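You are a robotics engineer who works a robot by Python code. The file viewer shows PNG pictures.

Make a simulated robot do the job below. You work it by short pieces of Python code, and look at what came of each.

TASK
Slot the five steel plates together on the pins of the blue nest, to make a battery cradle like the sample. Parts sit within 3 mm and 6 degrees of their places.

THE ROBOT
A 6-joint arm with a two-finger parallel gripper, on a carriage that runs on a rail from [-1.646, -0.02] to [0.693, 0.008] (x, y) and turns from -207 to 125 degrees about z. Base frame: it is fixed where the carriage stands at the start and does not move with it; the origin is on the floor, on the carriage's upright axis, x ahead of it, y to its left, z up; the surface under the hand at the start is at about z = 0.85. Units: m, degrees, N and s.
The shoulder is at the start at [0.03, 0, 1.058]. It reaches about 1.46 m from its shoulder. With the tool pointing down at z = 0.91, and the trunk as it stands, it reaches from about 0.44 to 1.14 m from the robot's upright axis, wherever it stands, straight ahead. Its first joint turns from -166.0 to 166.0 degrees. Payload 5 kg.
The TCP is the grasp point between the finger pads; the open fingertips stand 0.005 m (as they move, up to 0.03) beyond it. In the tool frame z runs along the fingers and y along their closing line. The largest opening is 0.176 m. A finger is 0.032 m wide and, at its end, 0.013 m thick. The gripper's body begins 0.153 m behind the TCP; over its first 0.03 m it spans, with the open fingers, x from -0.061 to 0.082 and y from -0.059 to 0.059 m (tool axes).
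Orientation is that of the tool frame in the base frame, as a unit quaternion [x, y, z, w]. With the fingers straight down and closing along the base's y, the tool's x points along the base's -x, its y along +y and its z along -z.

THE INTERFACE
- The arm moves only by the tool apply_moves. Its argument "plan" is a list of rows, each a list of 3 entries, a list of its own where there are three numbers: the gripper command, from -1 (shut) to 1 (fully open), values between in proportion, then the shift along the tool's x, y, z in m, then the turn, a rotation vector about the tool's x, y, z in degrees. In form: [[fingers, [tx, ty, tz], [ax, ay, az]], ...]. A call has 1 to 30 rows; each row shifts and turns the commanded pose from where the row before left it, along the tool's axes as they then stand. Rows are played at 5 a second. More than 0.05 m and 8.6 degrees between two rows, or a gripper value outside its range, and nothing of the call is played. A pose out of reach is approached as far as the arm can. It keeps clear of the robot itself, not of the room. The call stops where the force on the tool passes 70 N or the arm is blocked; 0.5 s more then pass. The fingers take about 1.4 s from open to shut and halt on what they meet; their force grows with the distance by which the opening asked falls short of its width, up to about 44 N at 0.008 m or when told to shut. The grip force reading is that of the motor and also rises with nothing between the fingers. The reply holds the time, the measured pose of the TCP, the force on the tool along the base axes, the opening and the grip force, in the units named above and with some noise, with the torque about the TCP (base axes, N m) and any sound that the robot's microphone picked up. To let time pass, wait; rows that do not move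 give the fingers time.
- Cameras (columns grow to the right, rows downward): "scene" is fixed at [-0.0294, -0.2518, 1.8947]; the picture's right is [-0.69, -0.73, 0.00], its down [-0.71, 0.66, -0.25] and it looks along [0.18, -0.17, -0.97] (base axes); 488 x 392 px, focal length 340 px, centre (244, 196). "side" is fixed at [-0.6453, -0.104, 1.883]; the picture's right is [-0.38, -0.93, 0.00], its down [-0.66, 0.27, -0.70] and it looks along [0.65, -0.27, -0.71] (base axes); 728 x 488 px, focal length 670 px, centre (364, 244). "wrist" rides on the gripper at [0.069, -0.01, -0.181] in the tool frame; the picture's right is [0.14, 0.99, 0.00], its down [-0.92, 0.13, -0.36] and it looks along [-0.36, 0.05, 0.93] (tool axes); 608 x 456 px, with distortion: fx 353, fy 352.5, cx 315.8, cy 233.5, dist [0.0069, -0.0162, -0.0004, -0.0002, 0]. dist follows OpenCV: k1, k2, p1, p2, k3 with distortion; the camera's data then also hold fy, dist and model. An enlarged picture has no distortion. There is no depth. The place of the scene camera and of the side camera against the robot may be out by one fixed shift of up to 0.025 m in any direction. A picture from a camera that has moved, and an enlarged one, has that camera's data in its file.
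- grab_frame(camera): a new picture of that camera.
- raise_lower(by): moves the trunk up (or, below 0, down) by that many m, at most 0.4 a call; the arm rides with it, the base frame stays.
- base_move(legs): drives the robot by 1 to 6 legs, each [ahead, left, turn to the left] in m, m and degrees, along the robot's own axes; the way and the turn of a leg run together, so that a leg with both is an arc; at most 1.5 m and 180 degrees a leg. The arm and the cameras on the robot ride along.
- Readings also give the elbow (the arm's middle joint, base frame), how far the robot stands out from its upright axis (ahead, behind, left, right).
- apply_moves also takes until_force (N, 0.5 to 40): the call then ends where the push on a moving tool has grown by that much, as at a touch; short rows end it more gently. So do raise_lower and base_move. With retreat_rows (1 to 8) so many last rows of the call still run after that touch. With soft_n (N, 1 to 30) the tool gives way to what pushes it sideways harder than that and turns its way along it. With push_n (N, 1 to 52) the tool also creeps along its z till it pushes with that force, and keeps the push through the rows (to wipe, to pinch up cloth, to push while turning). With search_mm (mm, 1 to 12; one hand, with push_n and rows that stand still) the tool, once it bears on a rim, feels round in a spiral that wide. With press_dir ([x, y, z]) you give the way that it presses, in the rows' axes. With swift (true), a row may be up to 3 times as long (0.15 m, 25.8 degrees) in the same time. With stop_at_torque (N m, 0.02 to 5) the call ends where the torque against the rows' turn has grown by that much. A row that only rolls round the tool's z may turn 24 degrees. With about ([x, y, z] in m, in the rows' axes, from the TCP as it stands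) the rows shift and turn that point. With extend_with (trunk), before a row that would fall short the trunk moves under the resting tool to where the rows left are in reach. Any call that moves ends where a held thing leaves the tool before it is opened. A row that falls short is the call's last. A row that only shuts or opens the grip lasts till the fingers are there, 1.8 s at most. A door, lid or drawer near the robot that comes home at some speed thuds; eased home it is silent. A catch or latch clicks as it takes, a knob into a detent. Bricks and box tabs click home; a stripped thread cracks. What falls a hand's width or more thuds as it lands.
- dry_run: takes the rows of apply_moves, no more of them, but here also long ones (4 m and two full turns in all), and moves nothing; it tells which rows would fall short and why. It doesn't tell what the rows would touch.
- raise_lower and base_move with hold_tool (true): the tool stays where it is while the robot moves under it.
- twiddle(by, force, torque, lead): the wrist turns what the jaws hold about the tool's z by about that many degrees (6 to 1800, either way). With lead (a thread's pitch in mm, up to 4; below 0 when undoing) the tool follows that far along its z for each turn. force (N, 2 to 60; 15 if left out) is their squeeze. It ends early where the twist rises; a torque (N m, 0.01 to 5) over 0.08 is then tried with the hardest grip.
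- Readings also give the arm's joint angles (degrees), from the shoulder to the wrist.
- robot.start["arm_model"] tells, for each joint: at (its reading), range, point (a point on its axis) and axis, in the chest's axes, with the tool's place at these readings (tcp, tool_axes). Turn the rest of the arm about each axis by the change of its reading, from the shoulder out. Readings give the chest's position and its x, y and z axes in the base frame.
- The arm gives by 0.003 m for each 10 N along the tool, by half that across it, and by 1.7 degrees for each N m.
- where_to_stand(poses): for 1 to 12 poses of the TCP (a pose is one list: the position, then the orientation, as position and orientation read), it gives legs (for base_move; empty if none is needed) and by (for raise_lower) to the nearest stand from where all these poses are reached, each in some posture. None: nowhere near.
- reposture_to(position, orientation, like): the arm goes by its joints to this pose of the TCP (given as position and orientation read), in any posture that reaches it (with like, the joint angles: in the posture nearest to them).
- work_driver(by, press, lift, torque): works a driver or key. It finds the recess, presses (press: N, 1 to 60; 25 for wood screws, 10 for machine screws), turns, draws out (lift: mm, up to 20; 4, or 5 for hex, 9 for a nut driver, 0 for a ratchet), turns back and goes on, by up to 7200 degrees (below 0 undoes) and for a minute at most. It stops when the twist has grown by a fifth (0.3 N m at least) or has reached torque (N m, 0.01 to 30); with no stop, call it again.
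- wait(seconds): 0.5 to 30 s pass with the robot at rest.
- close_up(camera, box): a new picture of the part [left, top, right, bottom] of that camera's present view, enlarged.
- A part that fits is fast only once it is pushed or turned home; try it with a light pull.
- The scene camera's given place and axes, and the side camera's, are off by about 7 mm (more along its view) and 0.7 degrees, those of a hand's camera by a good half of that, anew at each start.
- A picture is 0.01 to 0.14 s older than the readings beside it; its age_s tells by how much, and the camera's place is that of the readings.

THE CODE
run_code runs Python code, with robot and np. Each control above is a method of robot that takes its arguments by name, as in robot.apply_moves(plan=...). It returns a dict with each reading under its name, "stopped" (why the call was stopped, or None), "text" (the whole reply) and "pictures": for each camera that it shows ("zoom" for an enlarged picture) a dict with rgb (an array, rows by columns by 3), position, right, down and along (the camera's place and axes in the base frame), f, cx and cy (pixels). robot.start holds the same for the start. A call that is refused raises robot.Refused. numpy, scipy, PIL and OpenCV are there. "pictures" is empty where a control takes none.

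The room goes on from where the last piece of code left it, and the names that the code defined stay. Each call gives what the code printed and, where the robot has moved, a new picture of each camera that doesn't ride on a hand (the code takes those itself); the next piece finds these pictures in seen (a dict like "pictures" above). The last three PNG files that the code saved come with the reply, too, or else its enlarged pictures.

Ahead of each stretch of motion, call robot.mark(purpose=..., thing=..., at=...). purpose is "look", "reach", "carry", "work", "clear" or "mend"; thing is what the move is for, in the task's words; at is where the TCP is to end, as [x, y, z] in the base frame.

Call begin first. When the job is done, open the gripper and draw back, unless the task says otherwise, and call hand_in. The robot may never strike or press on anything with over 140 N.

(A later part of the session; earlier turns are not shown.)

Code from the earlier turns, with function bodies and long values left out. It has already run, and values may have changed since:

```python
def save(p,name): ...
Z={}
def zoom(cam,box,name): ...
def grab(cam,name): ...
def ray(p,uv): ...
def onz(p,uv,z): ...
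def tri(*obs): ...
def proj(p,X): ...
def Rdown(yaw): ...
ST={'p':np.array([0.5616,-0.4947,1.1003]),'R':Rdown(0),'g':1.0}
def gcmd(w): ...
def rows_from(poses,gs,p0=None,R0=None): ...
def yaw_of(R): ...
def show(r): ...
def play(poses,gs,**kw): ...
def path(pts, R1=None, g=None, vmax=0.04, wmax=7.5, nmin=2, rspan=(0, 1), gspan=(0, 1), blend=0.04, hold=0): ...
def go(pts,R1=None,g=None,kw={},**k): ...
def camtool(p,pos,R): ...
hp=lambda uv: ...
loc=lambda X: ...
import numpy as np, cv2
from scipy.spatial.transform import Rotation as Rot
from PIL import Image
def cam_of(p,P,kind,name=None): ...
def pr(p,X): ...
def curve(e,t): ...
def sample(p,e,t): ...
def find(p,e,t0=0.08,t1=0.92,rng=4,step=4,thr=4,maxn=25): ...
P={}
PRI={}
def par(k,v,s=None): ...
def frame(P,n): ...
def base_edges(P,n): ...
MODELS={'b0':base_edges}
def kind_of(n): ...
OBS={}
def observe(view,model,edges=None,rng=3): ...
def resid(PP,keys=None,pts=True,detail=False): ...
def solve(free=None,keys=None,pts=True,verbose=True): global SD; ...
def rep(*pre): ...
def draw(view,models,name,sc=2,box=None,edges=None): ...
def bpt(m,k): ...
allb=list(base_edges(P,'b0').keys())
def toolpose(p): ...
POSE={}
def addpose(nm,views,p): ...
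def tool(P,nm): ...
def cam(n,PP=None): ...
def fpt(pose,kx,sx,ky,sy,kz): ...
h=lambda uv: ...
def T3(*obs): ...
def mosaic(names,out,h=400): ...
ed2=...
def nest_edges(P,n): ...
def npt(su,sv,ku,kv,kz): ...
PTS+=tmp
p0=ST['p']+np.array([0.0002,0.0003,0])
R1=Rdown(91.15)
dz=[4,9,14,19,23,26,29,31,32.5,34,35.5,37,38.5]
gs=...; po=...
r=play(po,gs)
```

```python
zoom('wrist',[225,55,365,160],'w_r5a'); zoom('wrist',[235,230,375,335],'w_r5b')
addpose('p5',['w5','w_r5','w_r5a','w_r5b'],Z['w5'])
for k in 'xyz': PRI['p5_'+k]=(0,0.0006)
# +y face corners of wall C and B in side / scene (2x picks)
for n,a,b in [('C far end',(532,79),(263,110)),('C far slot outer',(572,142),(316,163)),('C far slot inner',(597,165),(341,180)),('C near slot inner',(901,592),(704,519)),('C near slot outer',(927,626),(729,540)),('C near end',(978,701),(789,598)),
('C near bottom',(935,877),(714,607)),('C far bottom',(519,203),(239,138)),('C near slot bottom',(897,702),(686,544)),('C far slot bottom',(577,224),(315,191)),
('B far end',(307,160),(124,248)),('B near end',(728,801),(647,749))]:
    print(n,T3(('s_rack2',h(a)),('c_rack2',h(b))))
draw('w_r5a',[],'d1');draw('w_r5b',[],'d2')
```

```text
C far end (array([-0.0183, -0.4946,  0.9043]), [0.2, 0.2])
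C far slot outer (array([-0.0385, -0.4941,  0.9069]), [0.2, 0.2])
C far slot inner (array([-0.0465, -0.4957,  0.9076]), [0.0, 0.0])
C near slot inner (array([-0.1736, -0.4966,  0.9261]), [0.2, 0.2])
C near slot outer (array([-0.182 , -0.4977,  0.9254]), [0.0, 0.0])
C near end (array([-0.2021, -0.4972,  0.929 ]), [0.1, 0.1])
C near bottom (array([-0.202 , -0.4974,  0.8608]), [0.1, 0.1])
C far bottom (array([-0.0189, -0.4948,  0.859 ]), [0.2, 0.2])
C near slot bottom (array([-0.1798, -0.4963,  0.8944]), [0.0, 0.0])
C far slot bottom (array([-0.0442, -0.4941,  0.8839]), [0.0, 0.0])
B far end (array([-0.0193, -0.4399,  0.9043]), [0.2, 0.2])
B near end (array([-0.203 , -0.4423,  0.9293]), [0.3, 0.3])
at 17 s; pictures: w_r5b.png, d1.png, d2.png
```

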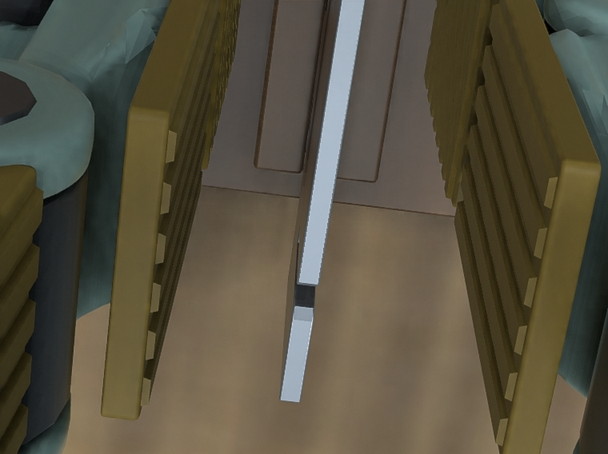

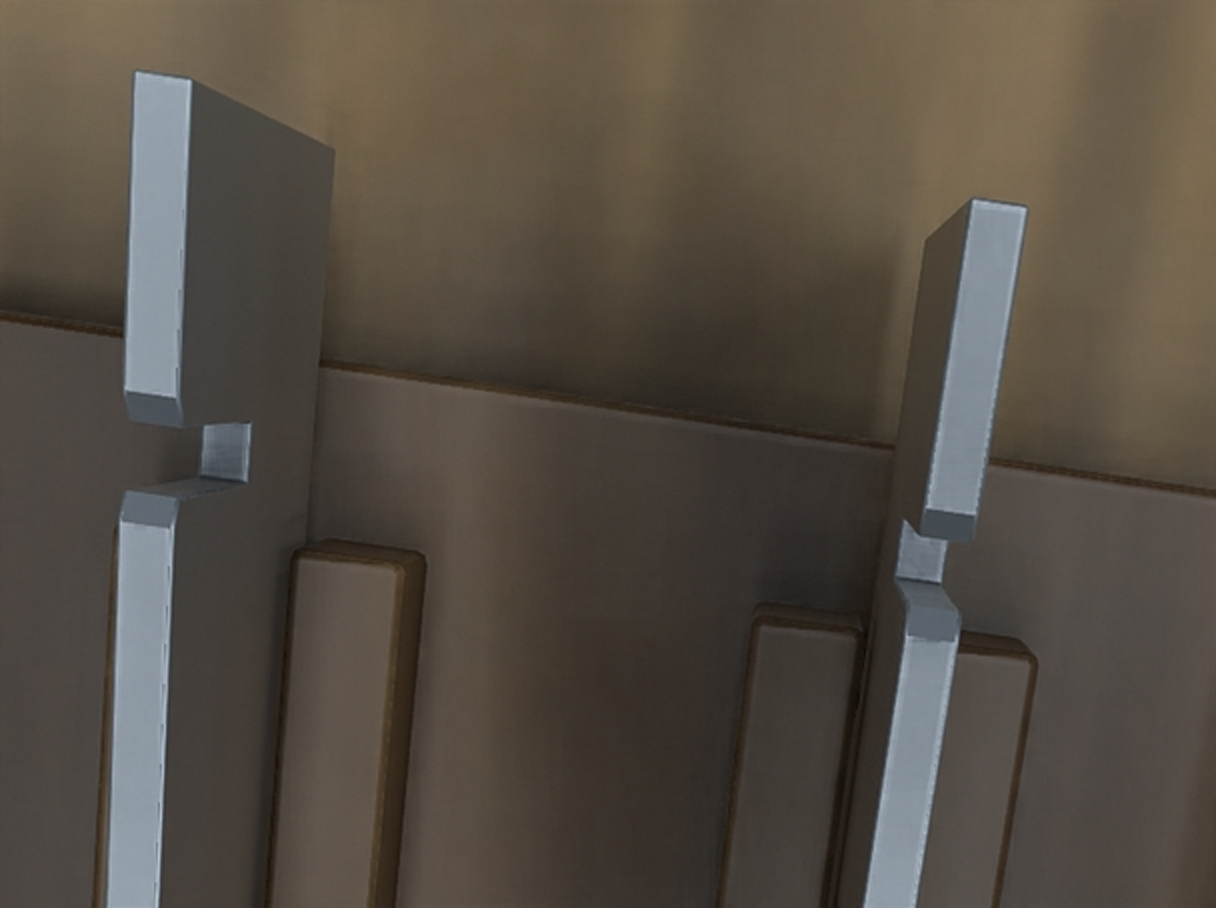

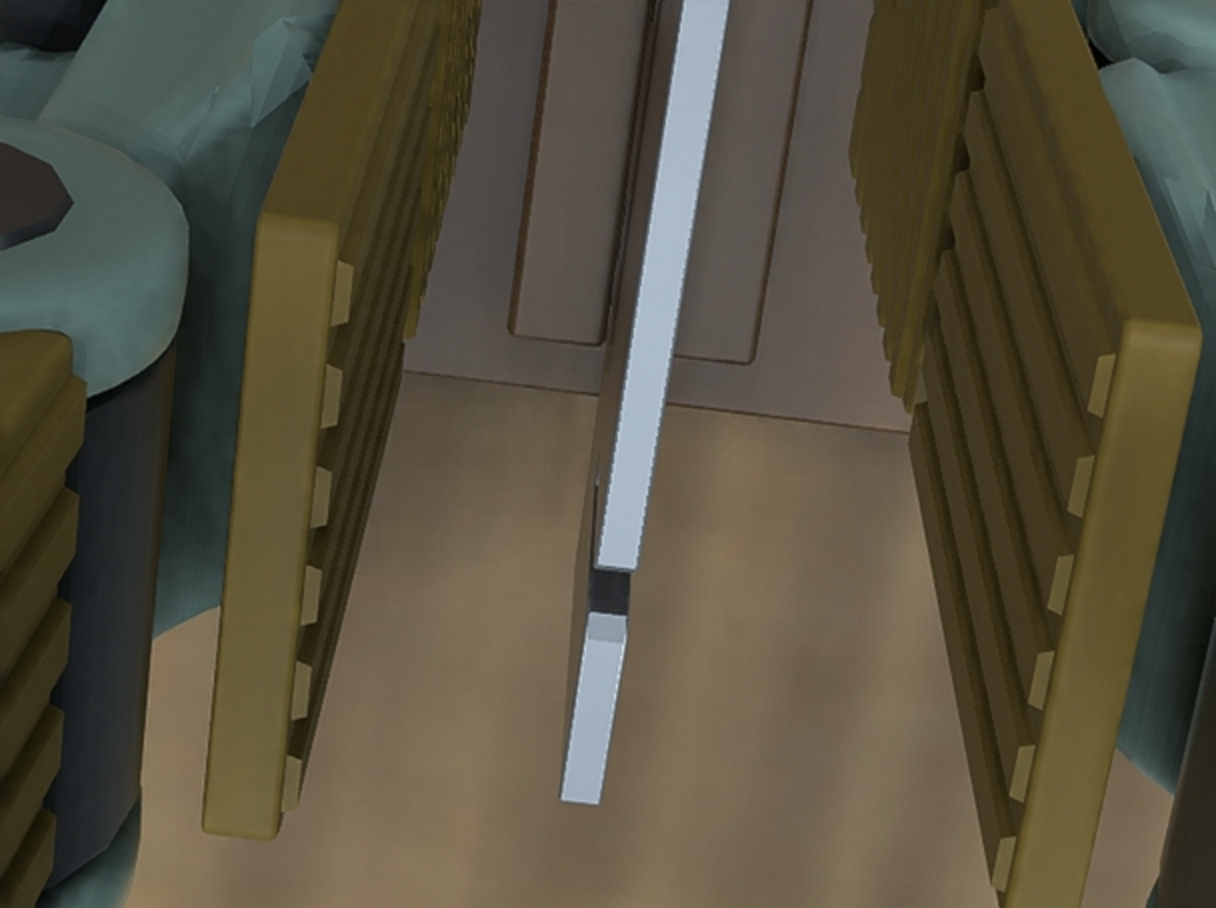

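```python
for k,v in dict(wL=0.0918,wt=0.002,whm=0.0575,wsl=0.136,wsu=0.0677,wsw=0.0024,wch=0.002,wb1=0.0345,wb2=0.024,tl0=-0.052,tl1=-0.020,ts0=0.030,ts1=0.050,td=0.005).items(): par(k,v,0.02 if k=='wsl' else 0.004)
def prism(P,n,V,t):
    o,M=frame(P,n); E={}; N=len(V)
    A=[o+M@np.array([u,t,w]) for u,w in V]; B=[o+M@np.array([u,-t,w]) for u,w in V]
    for i in range(N):
        E['p%d'%i]=('L',A[i],A[(i+1)%N]);E['m%d'%i]=('L',B[i],B[(i+1)%N]);E['x%d'%i]=('L',B[i],A[i])
    return E
def side_V(P):
    L,su,sw,ch,td=P['wL'],P['wsu'],P['wsw'],P['wch'],P['td']; H=lambda u:P['whm']-P['wsl']*u
    V=[(-L,0),(-L,H(-L))]
    for c,b in((-su,P['wb1']),(su,P['wb2'])):
        V+=[(c-sw-ch,H(c-sw-ch)),(c-sw,H(c-sw)-ch),(c-sw,b),(c+sw,b),(c+sw,H(c+sw)-ch),(c+sw+ch,H(c+sw+ch))]
    V+=[(L,H(L)),(L,0),(P['ts1'],0),(P['ts1'],-td),(P['ts0'],-td),(P['ts0'],0),(P['tl1'],0),(P['tl1'],-td),(P['tl0'],-td),(P['tl0'],0)]
    return V
def side_edges(P,n): return prism(P,n,side_V(P),P['wt'])
for k,v in dict(xL=0.068,xsu=0.052,xsw=0.0024,xch=0.002,Ah=0.049,As=0.024,Dh=0.070,Ds=0.0345,Dp=0.101,Du0=0.036,Du1=0.016).items(): par(k,v,0.004)
def cross_V(P,tall):
    L,su,sw,ch=P['xL'],P['xsu'],P['xsw'],P['xch']; H=P['Dh'] if tall else P['Ah']; s=P['Ds'] if tall else P['As']
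    V=[(-L,H),(-L,0)]
    for c in(-su,su): V+=[(c-sw-ch,0),(c-sw,ch),(c-sw,s),(c+sw,s),(c+sw,ch),(c+sw+ch,0)]
    V+=[(L,0),(L,H)]
    if tall: V+=[(P['Du0'],H),(P['Du1'],P['Dp']),(-P['Du1'],P['Dp']),(-P['Du0'],H)]
    return V
def low_edges(P,n): return prism(P,n,cross_V(P,False),P['wt'])
def tall_edges(P,n): return prism(P,n,cross_V(P,True),P['wt'])
def inst(n,fn,x,y,z,t,a=0,b=0):
    for k,v in zip('xyz',(x,y,z)): par(n+'_'+k,v,0.01)
    par(n+'_t',np.radians(t),0.05);par(n+'_a',a,0.03);par(n+'_b',b,0.03);MODELS[n]=fn
inst('B0',side_edges,-0.1112,-0.4430,0.8595,0.9);inst('C0',side_edges,-0.1103,-0.4978,0.8595,0.9)
inst('A0',low_edges,-0.112,-0.3880,0.855,0.9);inst('D0',tall_edges,-0.110,-0.5526,0.855,0.9)
def vpt(m,e,j=1):
    return lambda P: MODELS[m](P,m)[e][j]
tmp=[]
for v,m,L in [('s_rack2','C0',{'p14':(532,79),'p1':(978,701),'p0':(935,877),'p15':(519,203),'m14':(548,74),'m1':(995,695)}),('c_rack2','C0',{'p14':(263,110),'p1':(789,598),'p0':(714,607),'p15':(239,138)}),
 ('s_rack2','B0',{'p14':(307,160),'p1':(728,801),'p15':(298,282),'m1':(746,796)}),('c_rack2','B0',{'p14':(124,248),'p1':(647,749),'p0':(581,749),'p15':(105,271)}),
 ('w_r5a','C0',{'m1':(134,70),'p1':(191,78),'p0':(335,149),'p2':(179,397),'p3':(183,427),'p4':(252,421),'p5':(247,483),'p6':(180,498),'p7':(174,526)}),
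 ('w_r5a','B0',{'m1':(972,198),'p1':(1028,206),'m0':(925,240),'p2':(977,517),'p3':(973,542),'m4':(902,520),'m5':(896,576),'p7':(955,643)}),
 ('w_r5b','B0',{'m14':(561,800),'p14':(599,804),'p8':(636,570),'p13':(624,641),'p12':(627,615)}),
 ('s_rack2','A0',{'p15':(121,331),'p0':(406,864),'m0':(426,860)}),('c_rack2','A0',{'p15':(44,454),'p14':(27,470)}),
 ('s_rack2','D0',{'p15':(815,26),'p16':(891,134),'p17':(958,114),'p18':(1038,232),'p19':(1067,398),'p0':(1150,521),'p1':(1102,697)}),('c_rack2','D0',{'p15':(479,22),'p16':(565,105),'p17':(653,139),'p18':(744,226),'p19':(765,297),'p0':(854,386),'p1':(777,408),'p14':(428,70)})]:
    for e,uv in L.items(): tmp.append((v,vpt(m,e),h(uv),1.0))
for v,m,L in [('w_r5','D0',{'m0':(48,83),'p0':(58,84),'p1':(115,86),'m15':(57,383),'p15':(65,383),'m18':(14,233),'m17':(18,310)}),('w_r5','A0',{'m0':(443,137),'p0':(456,139),'m1':(426,130)})]:
    for e,uv in L.items(): tmp.append((v,vpt(m,e),np.array(uv,float),1.5))
PTS_cal=list(PTS); PTS[:]=tmp
geo=['wL','wt','whm','wsl','wsu','wsw','wch','wb1','xL','Ah','Dh','Dp','Du0','Du1']
solve(geo+[k for k in P if k.startswith(('A0','B0','C0','D0','p5_'))],keys=[]); PTS[:]=PTS_cal
rep(*geo,'A0','B0','C0','D0','p5_')
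M4=['A0','B0','C0','D0']
draw('s_rack2',M4,'d1');draw('w_r5',M4,'d2');draw('c_rack2',M4,'d3')
```

```text
('s_rack2', 'pts') 40 med 0.26 rms 0.51
('c_rack2', 'pts') 36 med 0.40 rms 0.50
('w_r5a', 'pts') 34 med 0.28 rms 0.54
('w_r5b', 'pts') 10 med 0.35 rms 0.37
('w_r5', 'pts') 20 med 0.25 rms 1.29
p5_x -0.41(0.19); p5_y -0.96(0.19); p5_z 0.66(0.37); p5_a -0.05(0.09); p5_b 0.04(0.09); p5_c 0.04(0.07); wL 91.72(0.14); wt 1.83(0.04); whm 56.93(0.61); wsl 130.18(3.35); wsu 67.92(0.14); wsw 2.31(0.06); wch 1.90(0.08); wb1 34.57(0.89); xL 67.72(0.15); Ah 47.81(2.45); Dh 67.02(0.90); Dp 99.00(1.09); Du0 36.06(0.26); Du1 15.84(0.23); B0_x -111.22(0.19); B0_y -442.96(0.20); B0_z 859.63(0.67); B0_t 0.77(0.07); B0_a -0.08(0.17); B0_b 0.13(0.14); C0_x -110.49(0.18); C0_y -497.74(0.24); C0_z 859.89(0.67); C0_t 0.86(0.10); C0_a -0.16(0.19); C0_b 0.10(0.13); A0_x -112.00(0.37); A0_y -387.62(0.48); A0_z 856.04(2.49); A0_t 0.76(0.21); A0_a 0.33(0.64); A0_b 0.11(0.39); D0_x -109.44(0.28); D0_y -552.59(0.40); D0_z 856.59(0.90); D0_t 0.74(0.16); D0_a 0.13(0.31); D0_b 0.09(0.22)
at 17 s; pictures: d1.png, d2.png, d3.png
```

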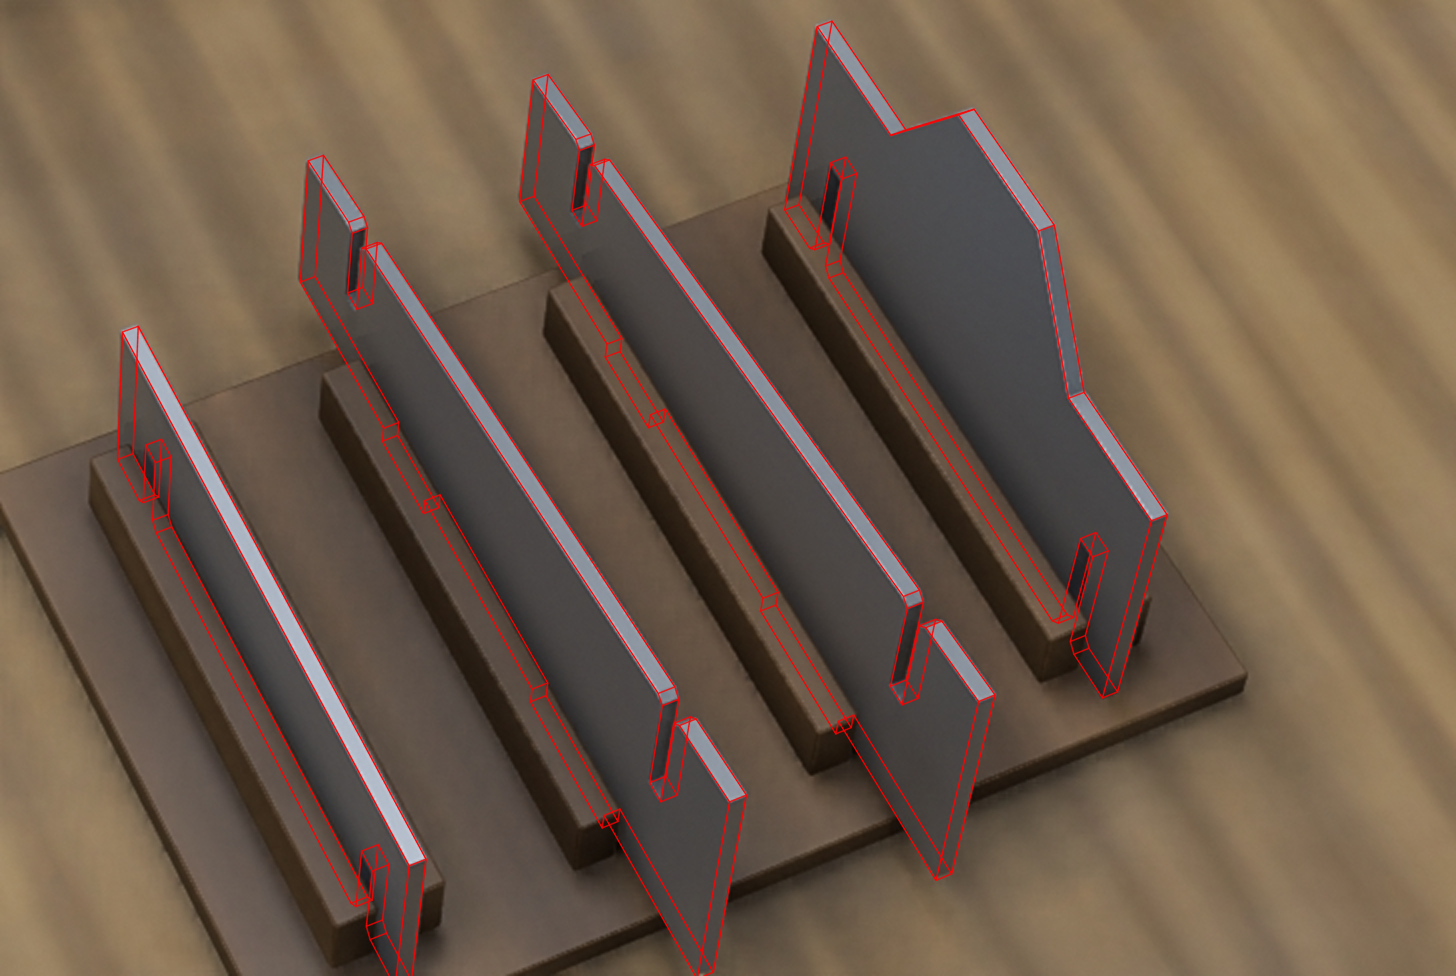

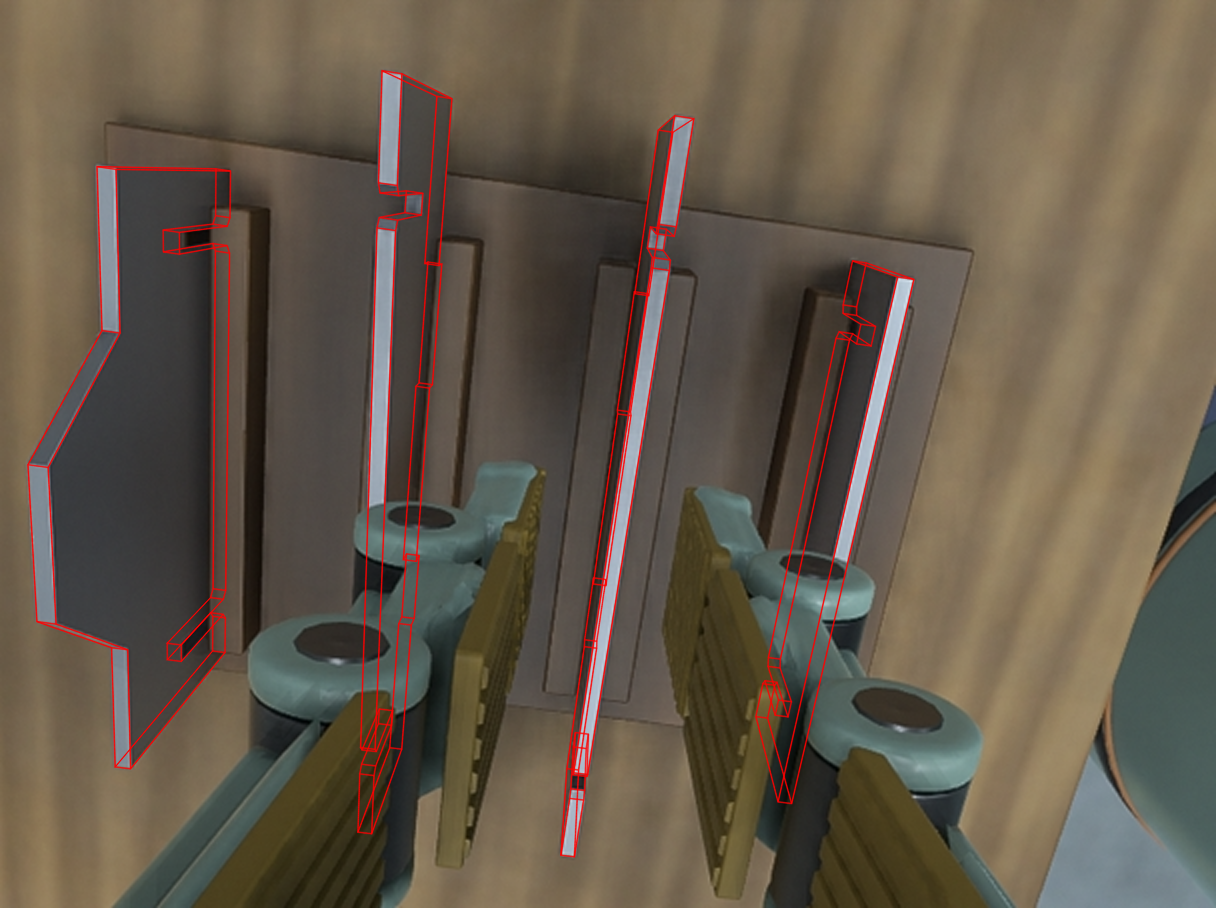

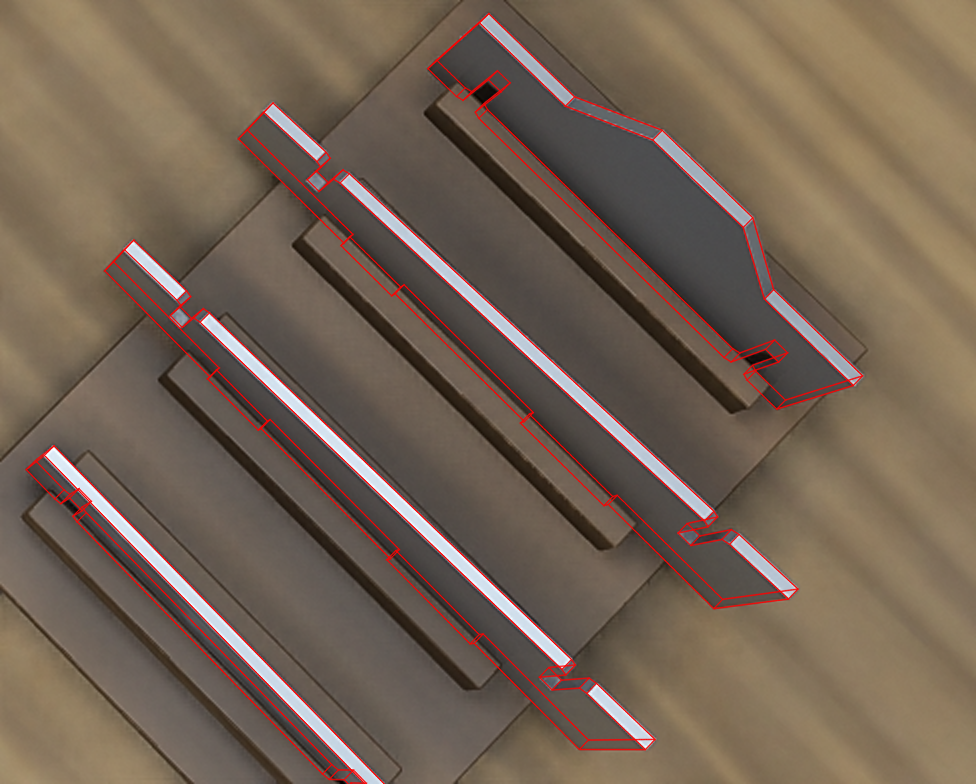

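```python
def correct(pose,target,yaw):
    # commanded pose that puts the true tool (from the fit) at target, upright, with this yaw
    o,R=tool(P,pose); dp=np.array(target)-o
    dR=Rdown(yaw)*Rot.from_matrix(R).inv()
    print('shift',dp*1000,'turn',dR.as_rotvec(degrees=True))
    return ST['p']+dp, dR
o,M=frame(P,'B0'); tgt=o+M@np.array([-0.0066,0,0.0585])
pc,dR=correct('p5',tgt,0.8)
Rg=Rot.from_rotvec(dR.as_rotvec()*[0.5,0.5,1])*ST['R']
robot.mark(purpose='reach',thing='first side wall',at=[float(x) for x in tgt])
po,gs=path([pc+[0,0,0.03],pc],Rg,gcmd(0.02),vmax=0.018,rspan=(0,0.5))
po+=[po[-1]];gs+=[-1.0]
r=play(po,gs)
grab('wrist','w6'); zoom('wrist',[200,10,450,350],'w_r6'); zoom('side',[370,310,530,460],'s_r6')
print(toolpose(Z['w6']))
```

```text
shift [  0.5738   3.2687 -50.7822] turn [ 0.1833  0.1233 -0.1173]
t 19.7 pos [-0.1171, -0.4407, 0.916] yaw 0.92 z [ 0.  0. -1.] F [0.1, -1.2, 0.2] T [-0.03, -0.02, -0.01] open 0.0042 grip 39.9 stopped None
(array([-0.1166, -0.4402,  0.9169]), array([[-0.9998, -0.0172,  0.0024],
       [-0.0172,  0.9999, -0.0004],
       [-0.0024, -0.0004, -1.    ]]))
at 20 s; pictures: scene, side, w6.png, w_r6.png, s_r6.png
```

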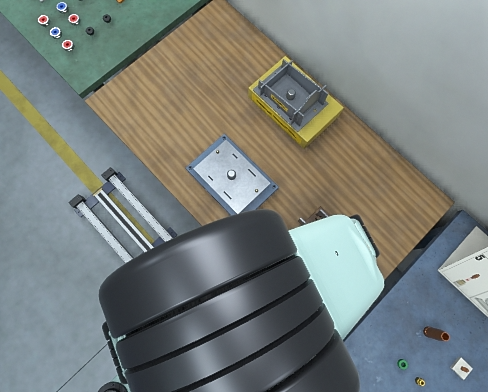

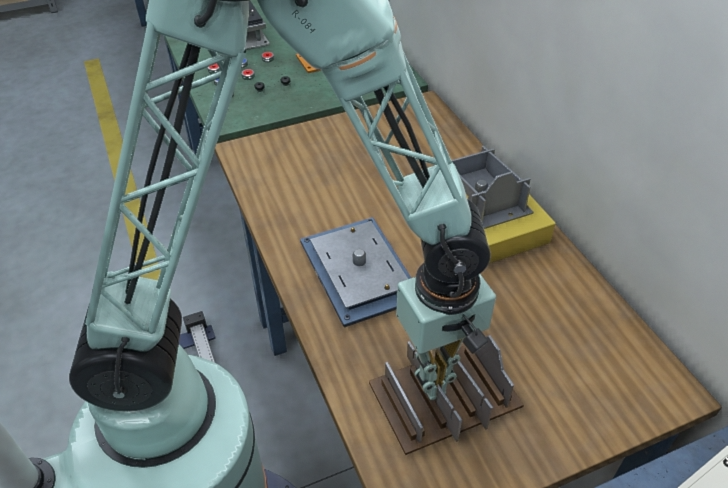

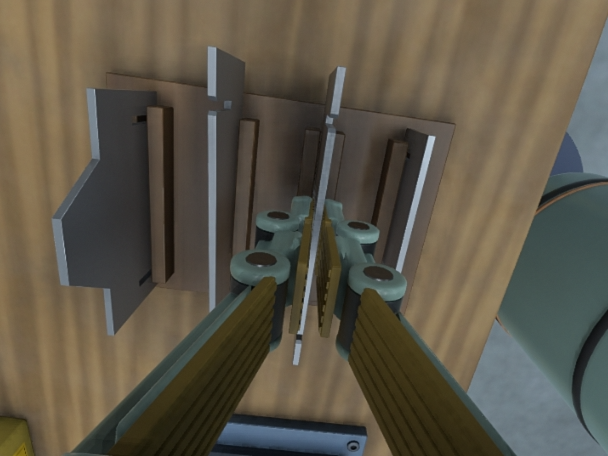

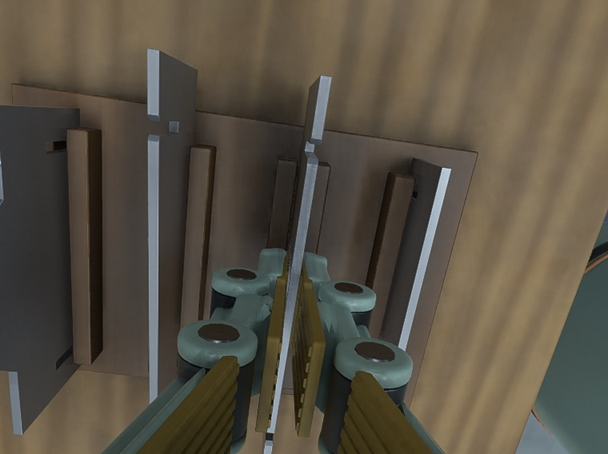

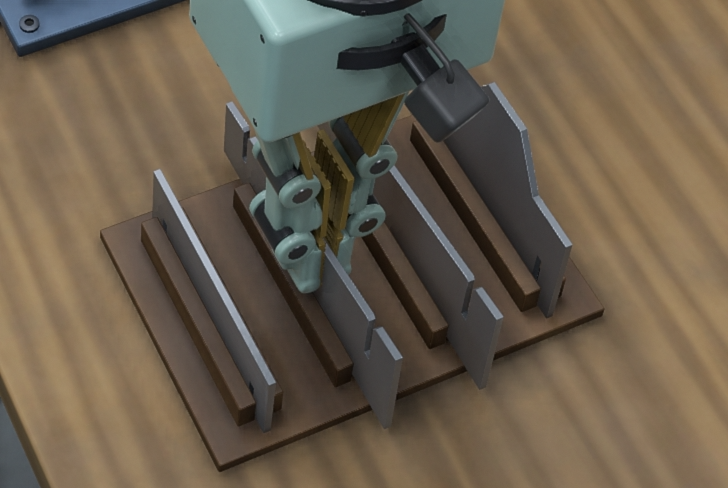

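```python
def newpose(nm,views):
    addpose(nm,views,Z[views[0]])
    for k in 'xyz': PRI[nm+'_'+k]=(0,0.001)
    for k in 'abc': PRI[nm+'_'+k]=(0,np.radians(0.15))
def keysof(*pre): return [k for k in P if k.startswith(tuple(p+'_' for p in pre))]
newpose('p6',['w6','w_r6'])
zoom('wrist',[270,50,390,140],'w_r6a');zoom('wrist',[250,290,370,380],'w_r6b');POSE['w_r6a']='p6';POSE['w_r6b']='p6'
def clone(n,m):
    inst(n,MODELS[m],P[m+'_x'],P[m+'_y'],P[m+'_z'],np.degrees(P[m+'_t']),P[m+'_a'],P[m+'_b'])
clone('B1','B0')
# edge observations of the rack
topS=['p1','m1','p7','m7','p13','m13','x1','x14']
for it in range(2):
    for m in('B0','C0'):
        observe('s_rack2',m,topS+['p0','m0','p14',('p15',0.05,0.5)],rng=2.5); observe('c_rack2',m,topS+['p0','p14',('p23',0.6,0.95)],rng=2)
    observe('s_rack2','A0',['p15','m15','x0','x15',('m0',0.05,0.6),('p14',0.4,0.9)],rng=2.5); observe('c_rack2','A0',[('p15',0.03,0.75),('m15',0.03,0.75),'x15'],rng=2)
    for v in('s_rack2','c_rack2'): observe(v,'D0',['p15','m15','p17','m17','p19','m19','x0','x15','p0',('p14',0.2,0.9),'p18','p16'],rng=2.2)
    observe('w_r5a','B0',['p1','m1','x1','x2','x3','x7',('p7',0.02,0.13),('m7',0.02,0.13),'m0','x5'],rng=3)
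    observe('w_r5a','C0',['p1','m1','x1','x2','x3','x7','x6',('p7',0.02,0.2),('m7',0.02,0.2),'p0','x4','x5','p4',('p23',0.6,0.95)],rng=3)
    observe('w_r5b','B0',['p13','m13','x14','x8',('p7',0.6,0.98),('m7',0.6,0.98)],rng=3)
    observe('w_r5','D0',['p15','m15','m17','p17','p19','m19','x0','x15','p0','m18','m16'],rng=2)
    observe('w_r5','A0',[('p15',0.5,0.97),('m15',0.5,0.97),'x0','m0'],rng=2)
    K=[k for k in OBS if k[1] in M4]
    solve(geo+keysof(*M4,'p5'),keys=K,pts=False,verbose=it)
rep(*geo,*M4,'p5_')
for it in range(3):
    rg=[5,3,2][it]
    observe('w6','D0',['m15','m17','m19','x0','x15','p0','m18','m16']+(['p15','p17','p19'] if it else []),rng=rg)
    observe('w6','C0',['m1',('m7',0.03,0.7),'x1','p0']+(['p1',('p7',0.03,0.7)] if it else []),rng=rg)
    observe('w6','A0',[('p15',0.5,0.97),'x0','m0']+([('m15',0.5,0.97)] if it else []),rng=rg)
    solve(keysof('p6'),keys=[k for k in OBS if k[0]=='w6'],pts=False,verbose=it==2)
rep('p6_');print(tool(P,'p6'))
draw('w6',['A0','B1','C0','D0'],'d1');draw('w_r6a',['B1'],'d2');draw('w_r6b',['B1'],'d3')
```

```text
('s_rack2', 'B0') 123 med 0.23 rms 0.30
('c_rack2', 'B0') 100 med 0.14 rms 0.28
('s_rack2', 'C0') 114 med 0.29 rms 0.41
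('c_rack2', 'C0') 101 med 0.16 rms 0.20
('s_rack2', 'A0') 70 med 0.20 rms 0.21
('c_rack2', 'A0') 52 med 0.09 rms 0.10
('s_rack2', 'D0') 135 med 0.21 rms 0.35
('c_rack2', 'D0') 115 med 0.18 rms 0.30
('w_r5a', 'B0') 114 med 0.26 rms 0.47
('w_r5a', 'C0') 144 med 0.14 rms 0.26
('w_r5b', 'B0') 88 med 0.29 rms 0.40
('w_r5', 'D0') 136 med 0.20 rms 0.40
('w_r5', 'A0') 56 med 0.03 rms 0.27
p5_x -0.45(0.09); p5_y -0.93(0.07); p5_z 0.94(0.11); p5_a 0.01(0.05); p5_b -0.01(0.06); p5_c 0.14(0.02); wL 91.87(0.04); wt 1.87(0.01); whm 55.89(0.32); wsl 129.03(1.54); wsu 68.06(0.05); wsw 2.25(0.03); wch 2.04(0.04); wb1 33.93(0.41); xL 67.87(0.05); Ah 49.01(3.71); Dh 69.46(2.72); Dp 101.45(2.72); Du0 35.64(0.16); Du1 15.70(0.14); B0_x -111.13(0.09); B0_y -442.74(0.08); B0_z 860.65(0.32); B0_t 0.88(0.02); B0_a 0.02(0.08); B0_b 0.16(0.09); C0_x -110.25(0.07); C0_y -497.63(0.08); C0_z 860.56(0.31); C0_t 0.87(0.03); C0_a 0.06(0.09); C0_b 0.13(0.06); A0_x -111.93(0.12); A0_y -387.79(0.21); A0_z 855.04(3.72); A0_t 0.89(0.04); A0_a 0.01(0.26); A0_b 0.12(0.14); D0_x -109.47(0.09); D0_y -552.58(0.16); D0_z 854.45(2.73); D0_t 0.87(0.04); D0_a 0.04(0.13); D0_b 0.08(0.08)
('w6', 'D0') 119 med 0.23 rms 0.31
('w6', 'C0') 79 med 0.12 rms 0.15
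('w6', 'A0') 57 med 0.05 rms 0.13
p6_x -0.00(0.08); p6_y -2.17(0.04); p6_z 1.33(0.07); p6_a 0.11(0.06); p6_b 0.08(0.07); p6_c 0.01(0.04)
(array([-0.1166, -0.4424,  0.9182]), array([[-0.9998, -0.0173,  0.001 ],
       [-0.0173,  0.9998,  0.0015],
       [-0.0011,  0.0015, -1.    ]]))
at 20 s; pictures: d1.png, d2.png, d3.png
```

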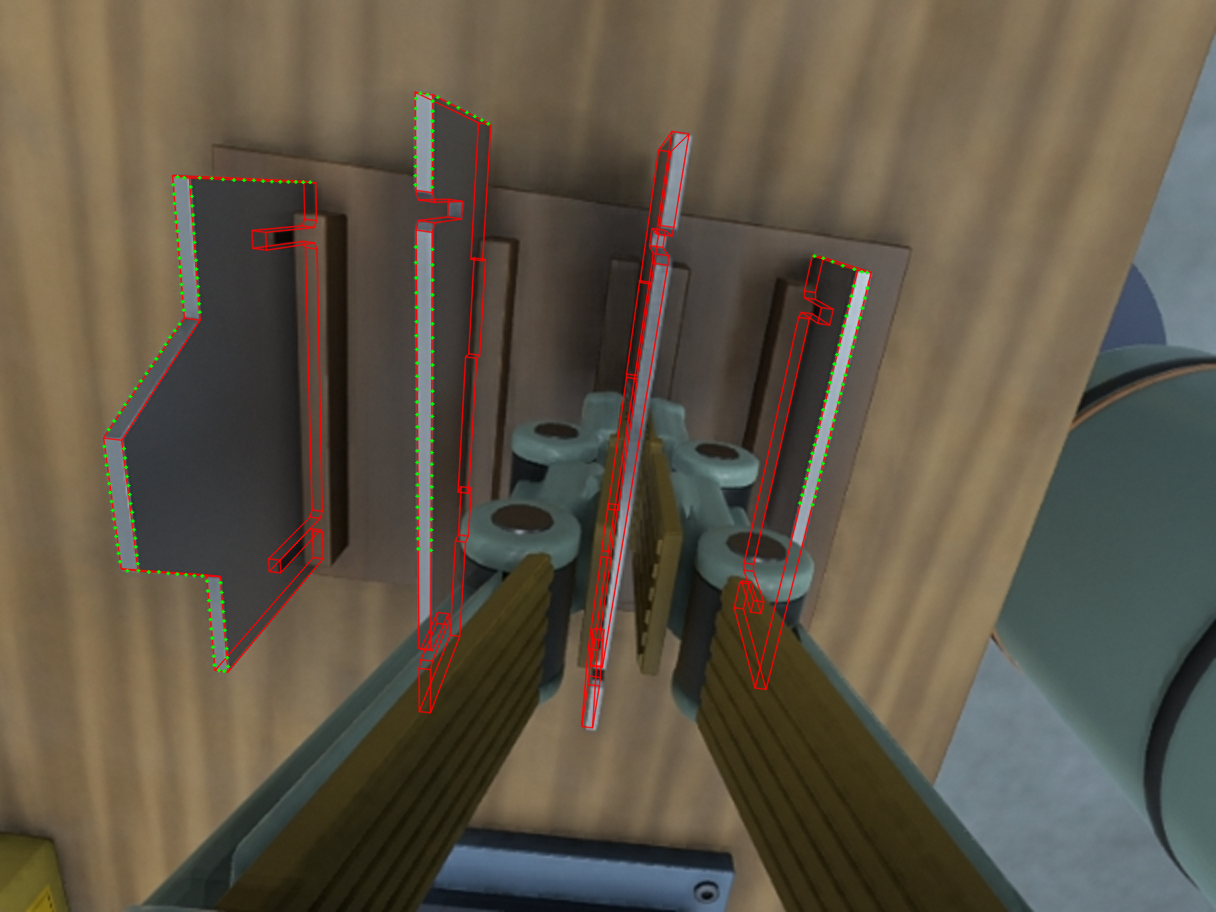

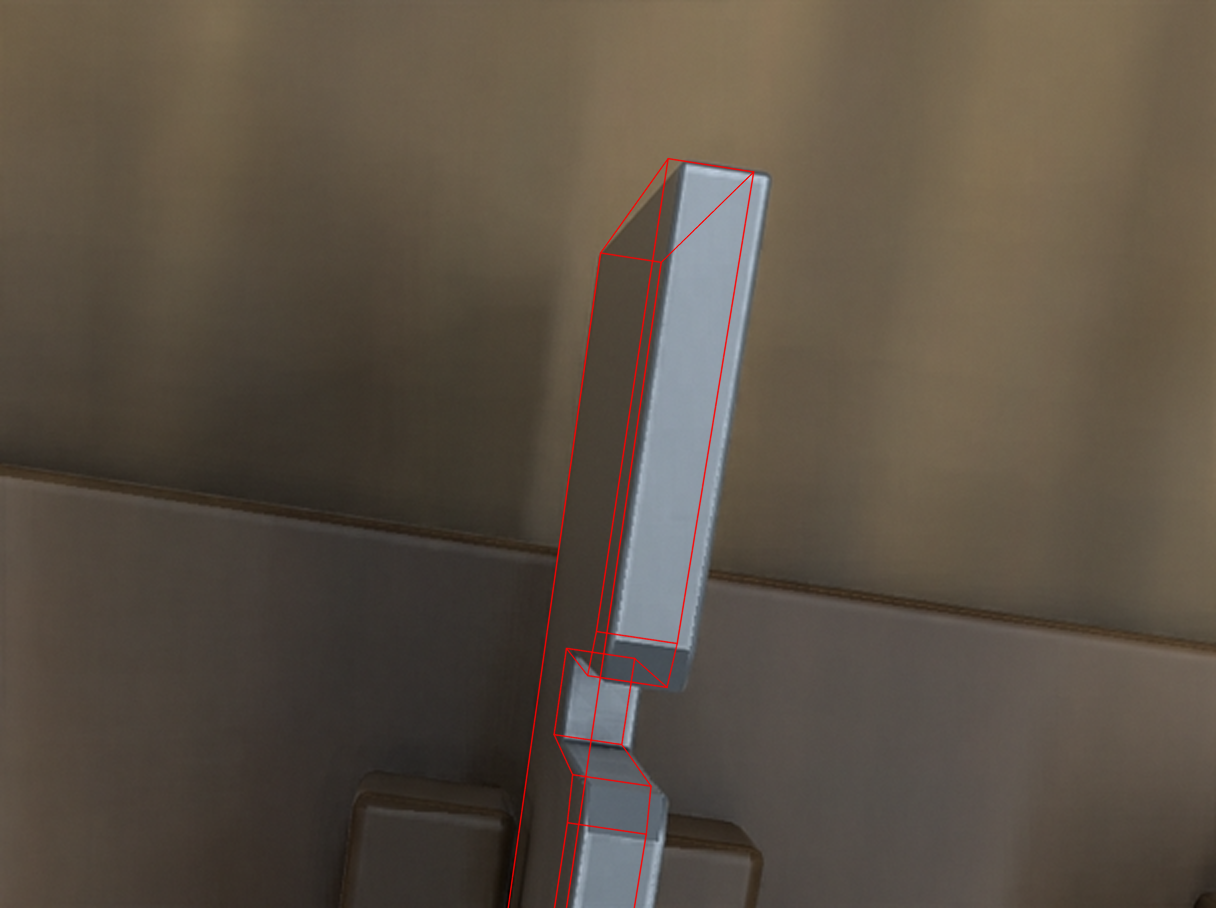

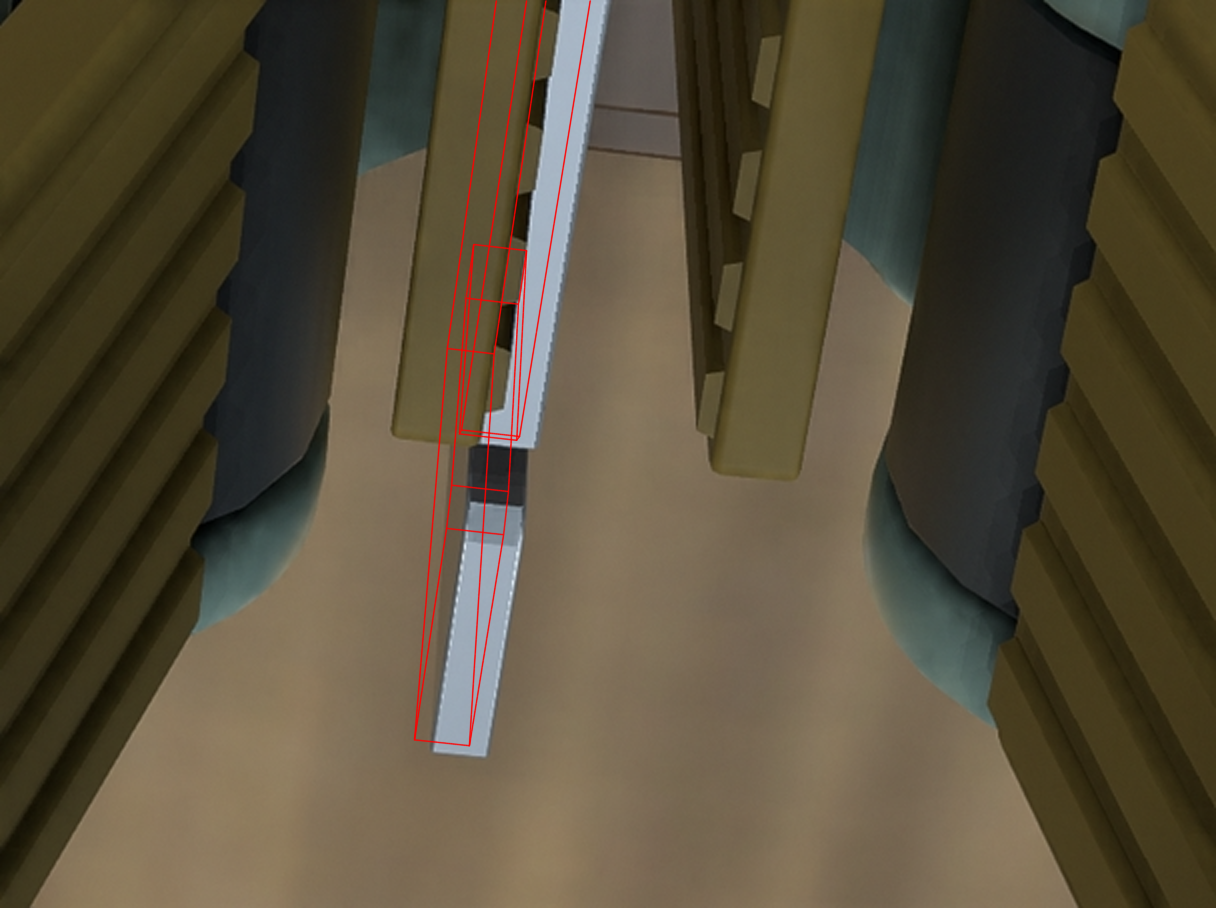

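```python
def seat(m_base,u,v):
    o,M=frame(P,m_base); return o+M@np.array([u,v,0])
print(ST['p'])
tgt=seat('b2',-0.0055,-P['sv'])+[0,0,0.0576]
off=ST['p']-tool(P,'p6')[0]; print(off)
hov=tgt+off*[0.5,0.5,1]+[0,0,0.016]
robot.mark(purpose='carry',thing='first side wall',at=[float(x) for x in tgt])
po,gs=path([[ST['p'][0],ST['p'][1],0.995],[hov[0],hov[1],0.995],hov],None,vmax=0.032,hold=2,blend=0.04)
r=play(po,gs)
def views(n,sbox,cbox):
    grab('wrist','w%d'%n); zoom('wrist',[270,50,390,140],'w_%da'%n);zoom('wrist',[250,290,370,380],'w_%db'%n); zoom('wrist',[220,20,560,330],'w_%dc'%n)
    zoom('side',sbox,'s_%d'%n); zoom('scene',cbox,'c_%d'%n)
    newpose('p%d'%n,['w%d'%n,'w_%da'%n,'w_%db'%n,'w_%dc'%n])
views(7,[320,190,440,310],[195,125,290,210])
save(Z['w7'],'d1.png');save(Z['s_7'],'d2.png');save(Z['c_7'],'d3.png')
```

```text
[-0.1174 -0.4395  0.9172]
[-0.0009  0.0028 -0.001 ]
t 23.7 pos [0.2153, -0.4954, 0.9456] yaw 0.92 z [-0.     0.002 -1.   ] F [0.9, -1.3, -3.0] T [0.04, 0.03, -0.04] open 0.0042 grip 39.5 stopped None
at 24 s; pictures: scene, side, d1.png, d2.png, d3.png
```

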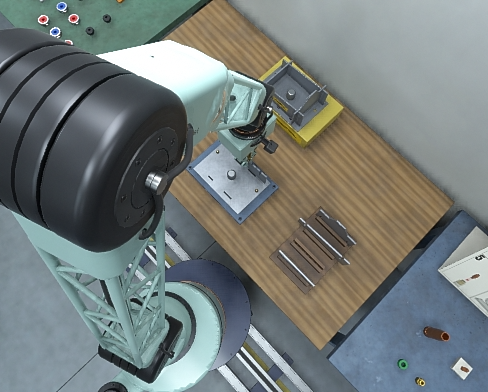

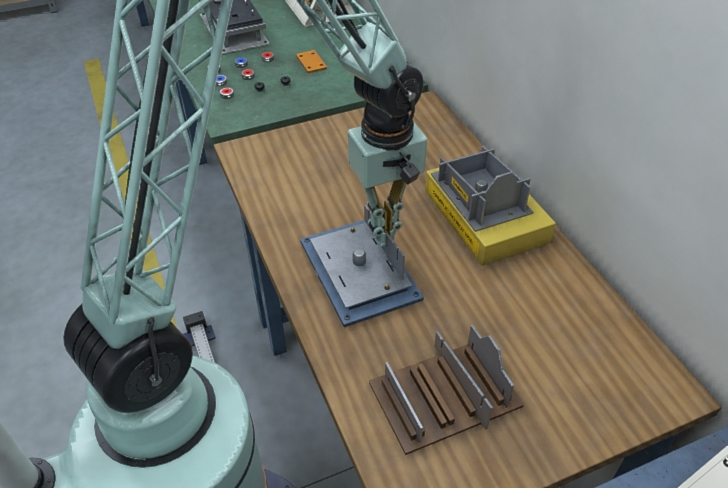

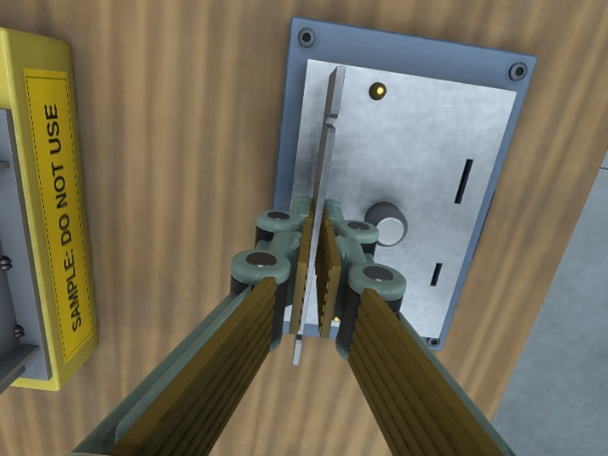

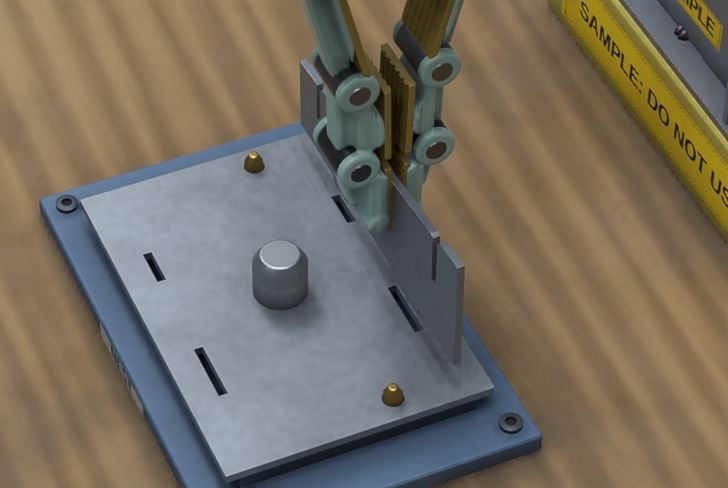

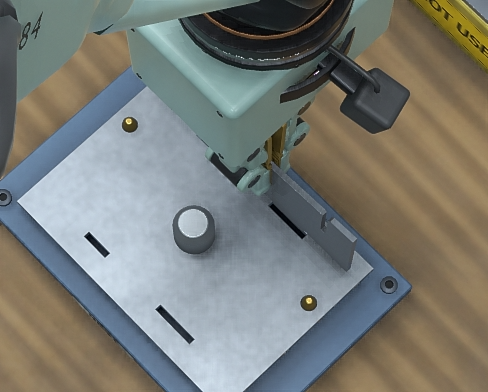

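```python
zoom('side',[360,215,420,290],'s_7z'); zoom('scene',[236,155,276,188],'c_7z')
def enh(v,name,lo=None,hi=None,sc=2):
    a=np.asarray(Z[v]['rgb']).astype(float); a=cv2.GaussianBlur(a,(0,0),0.8)
    a=np.clip((a-lo)/(hi-lo),0,1)*255
    Image.fromarray(cv2.resize(a.astype(np.uint8),None,fx=sc,fy=sc,interpolation=cv2.INTER_CUBIC)).save(name+'.png')
# refine the base plate's seat from the free views
for it in range(2):
    observe('c_b5','b2',[k for k in allb if k[0]!='h'],rng=2)
    observe('s_7','b2',['+v',('-u',0.05,0.95),('+u',0.2,0.95),'k']+[k for k in allb if k[:2] in('l+','l-','s+')],rng=2.5)
    solve(keysof('b2'),keys=[('c_b5','b2'),('s_7','b2'),('w_base4','b2'),('s_g4','b2')],pts=False,verbose=it)
rep('b2_')
for it in range(3):
    rg=[6,3,2][it]
    observe('w_7c','b2',[('+v',0.03,0.8),('-u',0.25,0.95),('-v',0.03,0.4)]+([k for k in allb if k[:2] in('l+','s+')] if it else []),rng=rg)
    observe('w_7c','n',['w--','w-+']+(['-u',('-v',0.03,0.45),('+v',0.03,0.8)] if it else []),rng=rg)
    solve(keysof('p7'),keys=[k for k in OBS if k[0]=='w_7c'],pts=False,verbose=it==2)
rep('p7_');print(tool(P,'p7'))
enh('s_7z','d1',60,150);enh('c_7z','d2',50,190);draw('w_7c',['b2','n'],'d3')
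```

```text
('w_base4', 'b2') 158 med 0.11 rms 0.24
('s_g4', 'b2') 164 med 0.14 rms 0.22
('c_b5', 'b2') 191 med 0.13 rms 0.17
('s_7', 'b2') 168 med 0.15 rms 0.26
b2_x 219.40(0.03); b2_y -443.16(0.02); b2_z 874.13(0.04); b2_t 0.88(0.02); b2_a 0.06(0.04); b2_b -0.00(0.02)
('w_7c', 'b2') 125 med 0.08 rms 0.18
('w_7c', 'n') 91 med 0.42 rms 0.48
p7_x -0.29(0.15); p7_y -0.62(0.15); p7_z 0.15(0.18); p7_a -0.53(0.09); p7_b 0.07(0.08); p7_c 0.13(0.03)
(array([ 0.2153, -0.4952,  0.9479]), array([[-0.9998, -0.0188,  0.0002],
       [-0.0188,  0.9998, -0.0095],
       [-0.    , -0.0095, -1.    ]]))
at 24 s; pictures: d1.png, d2.png, d3.png
```

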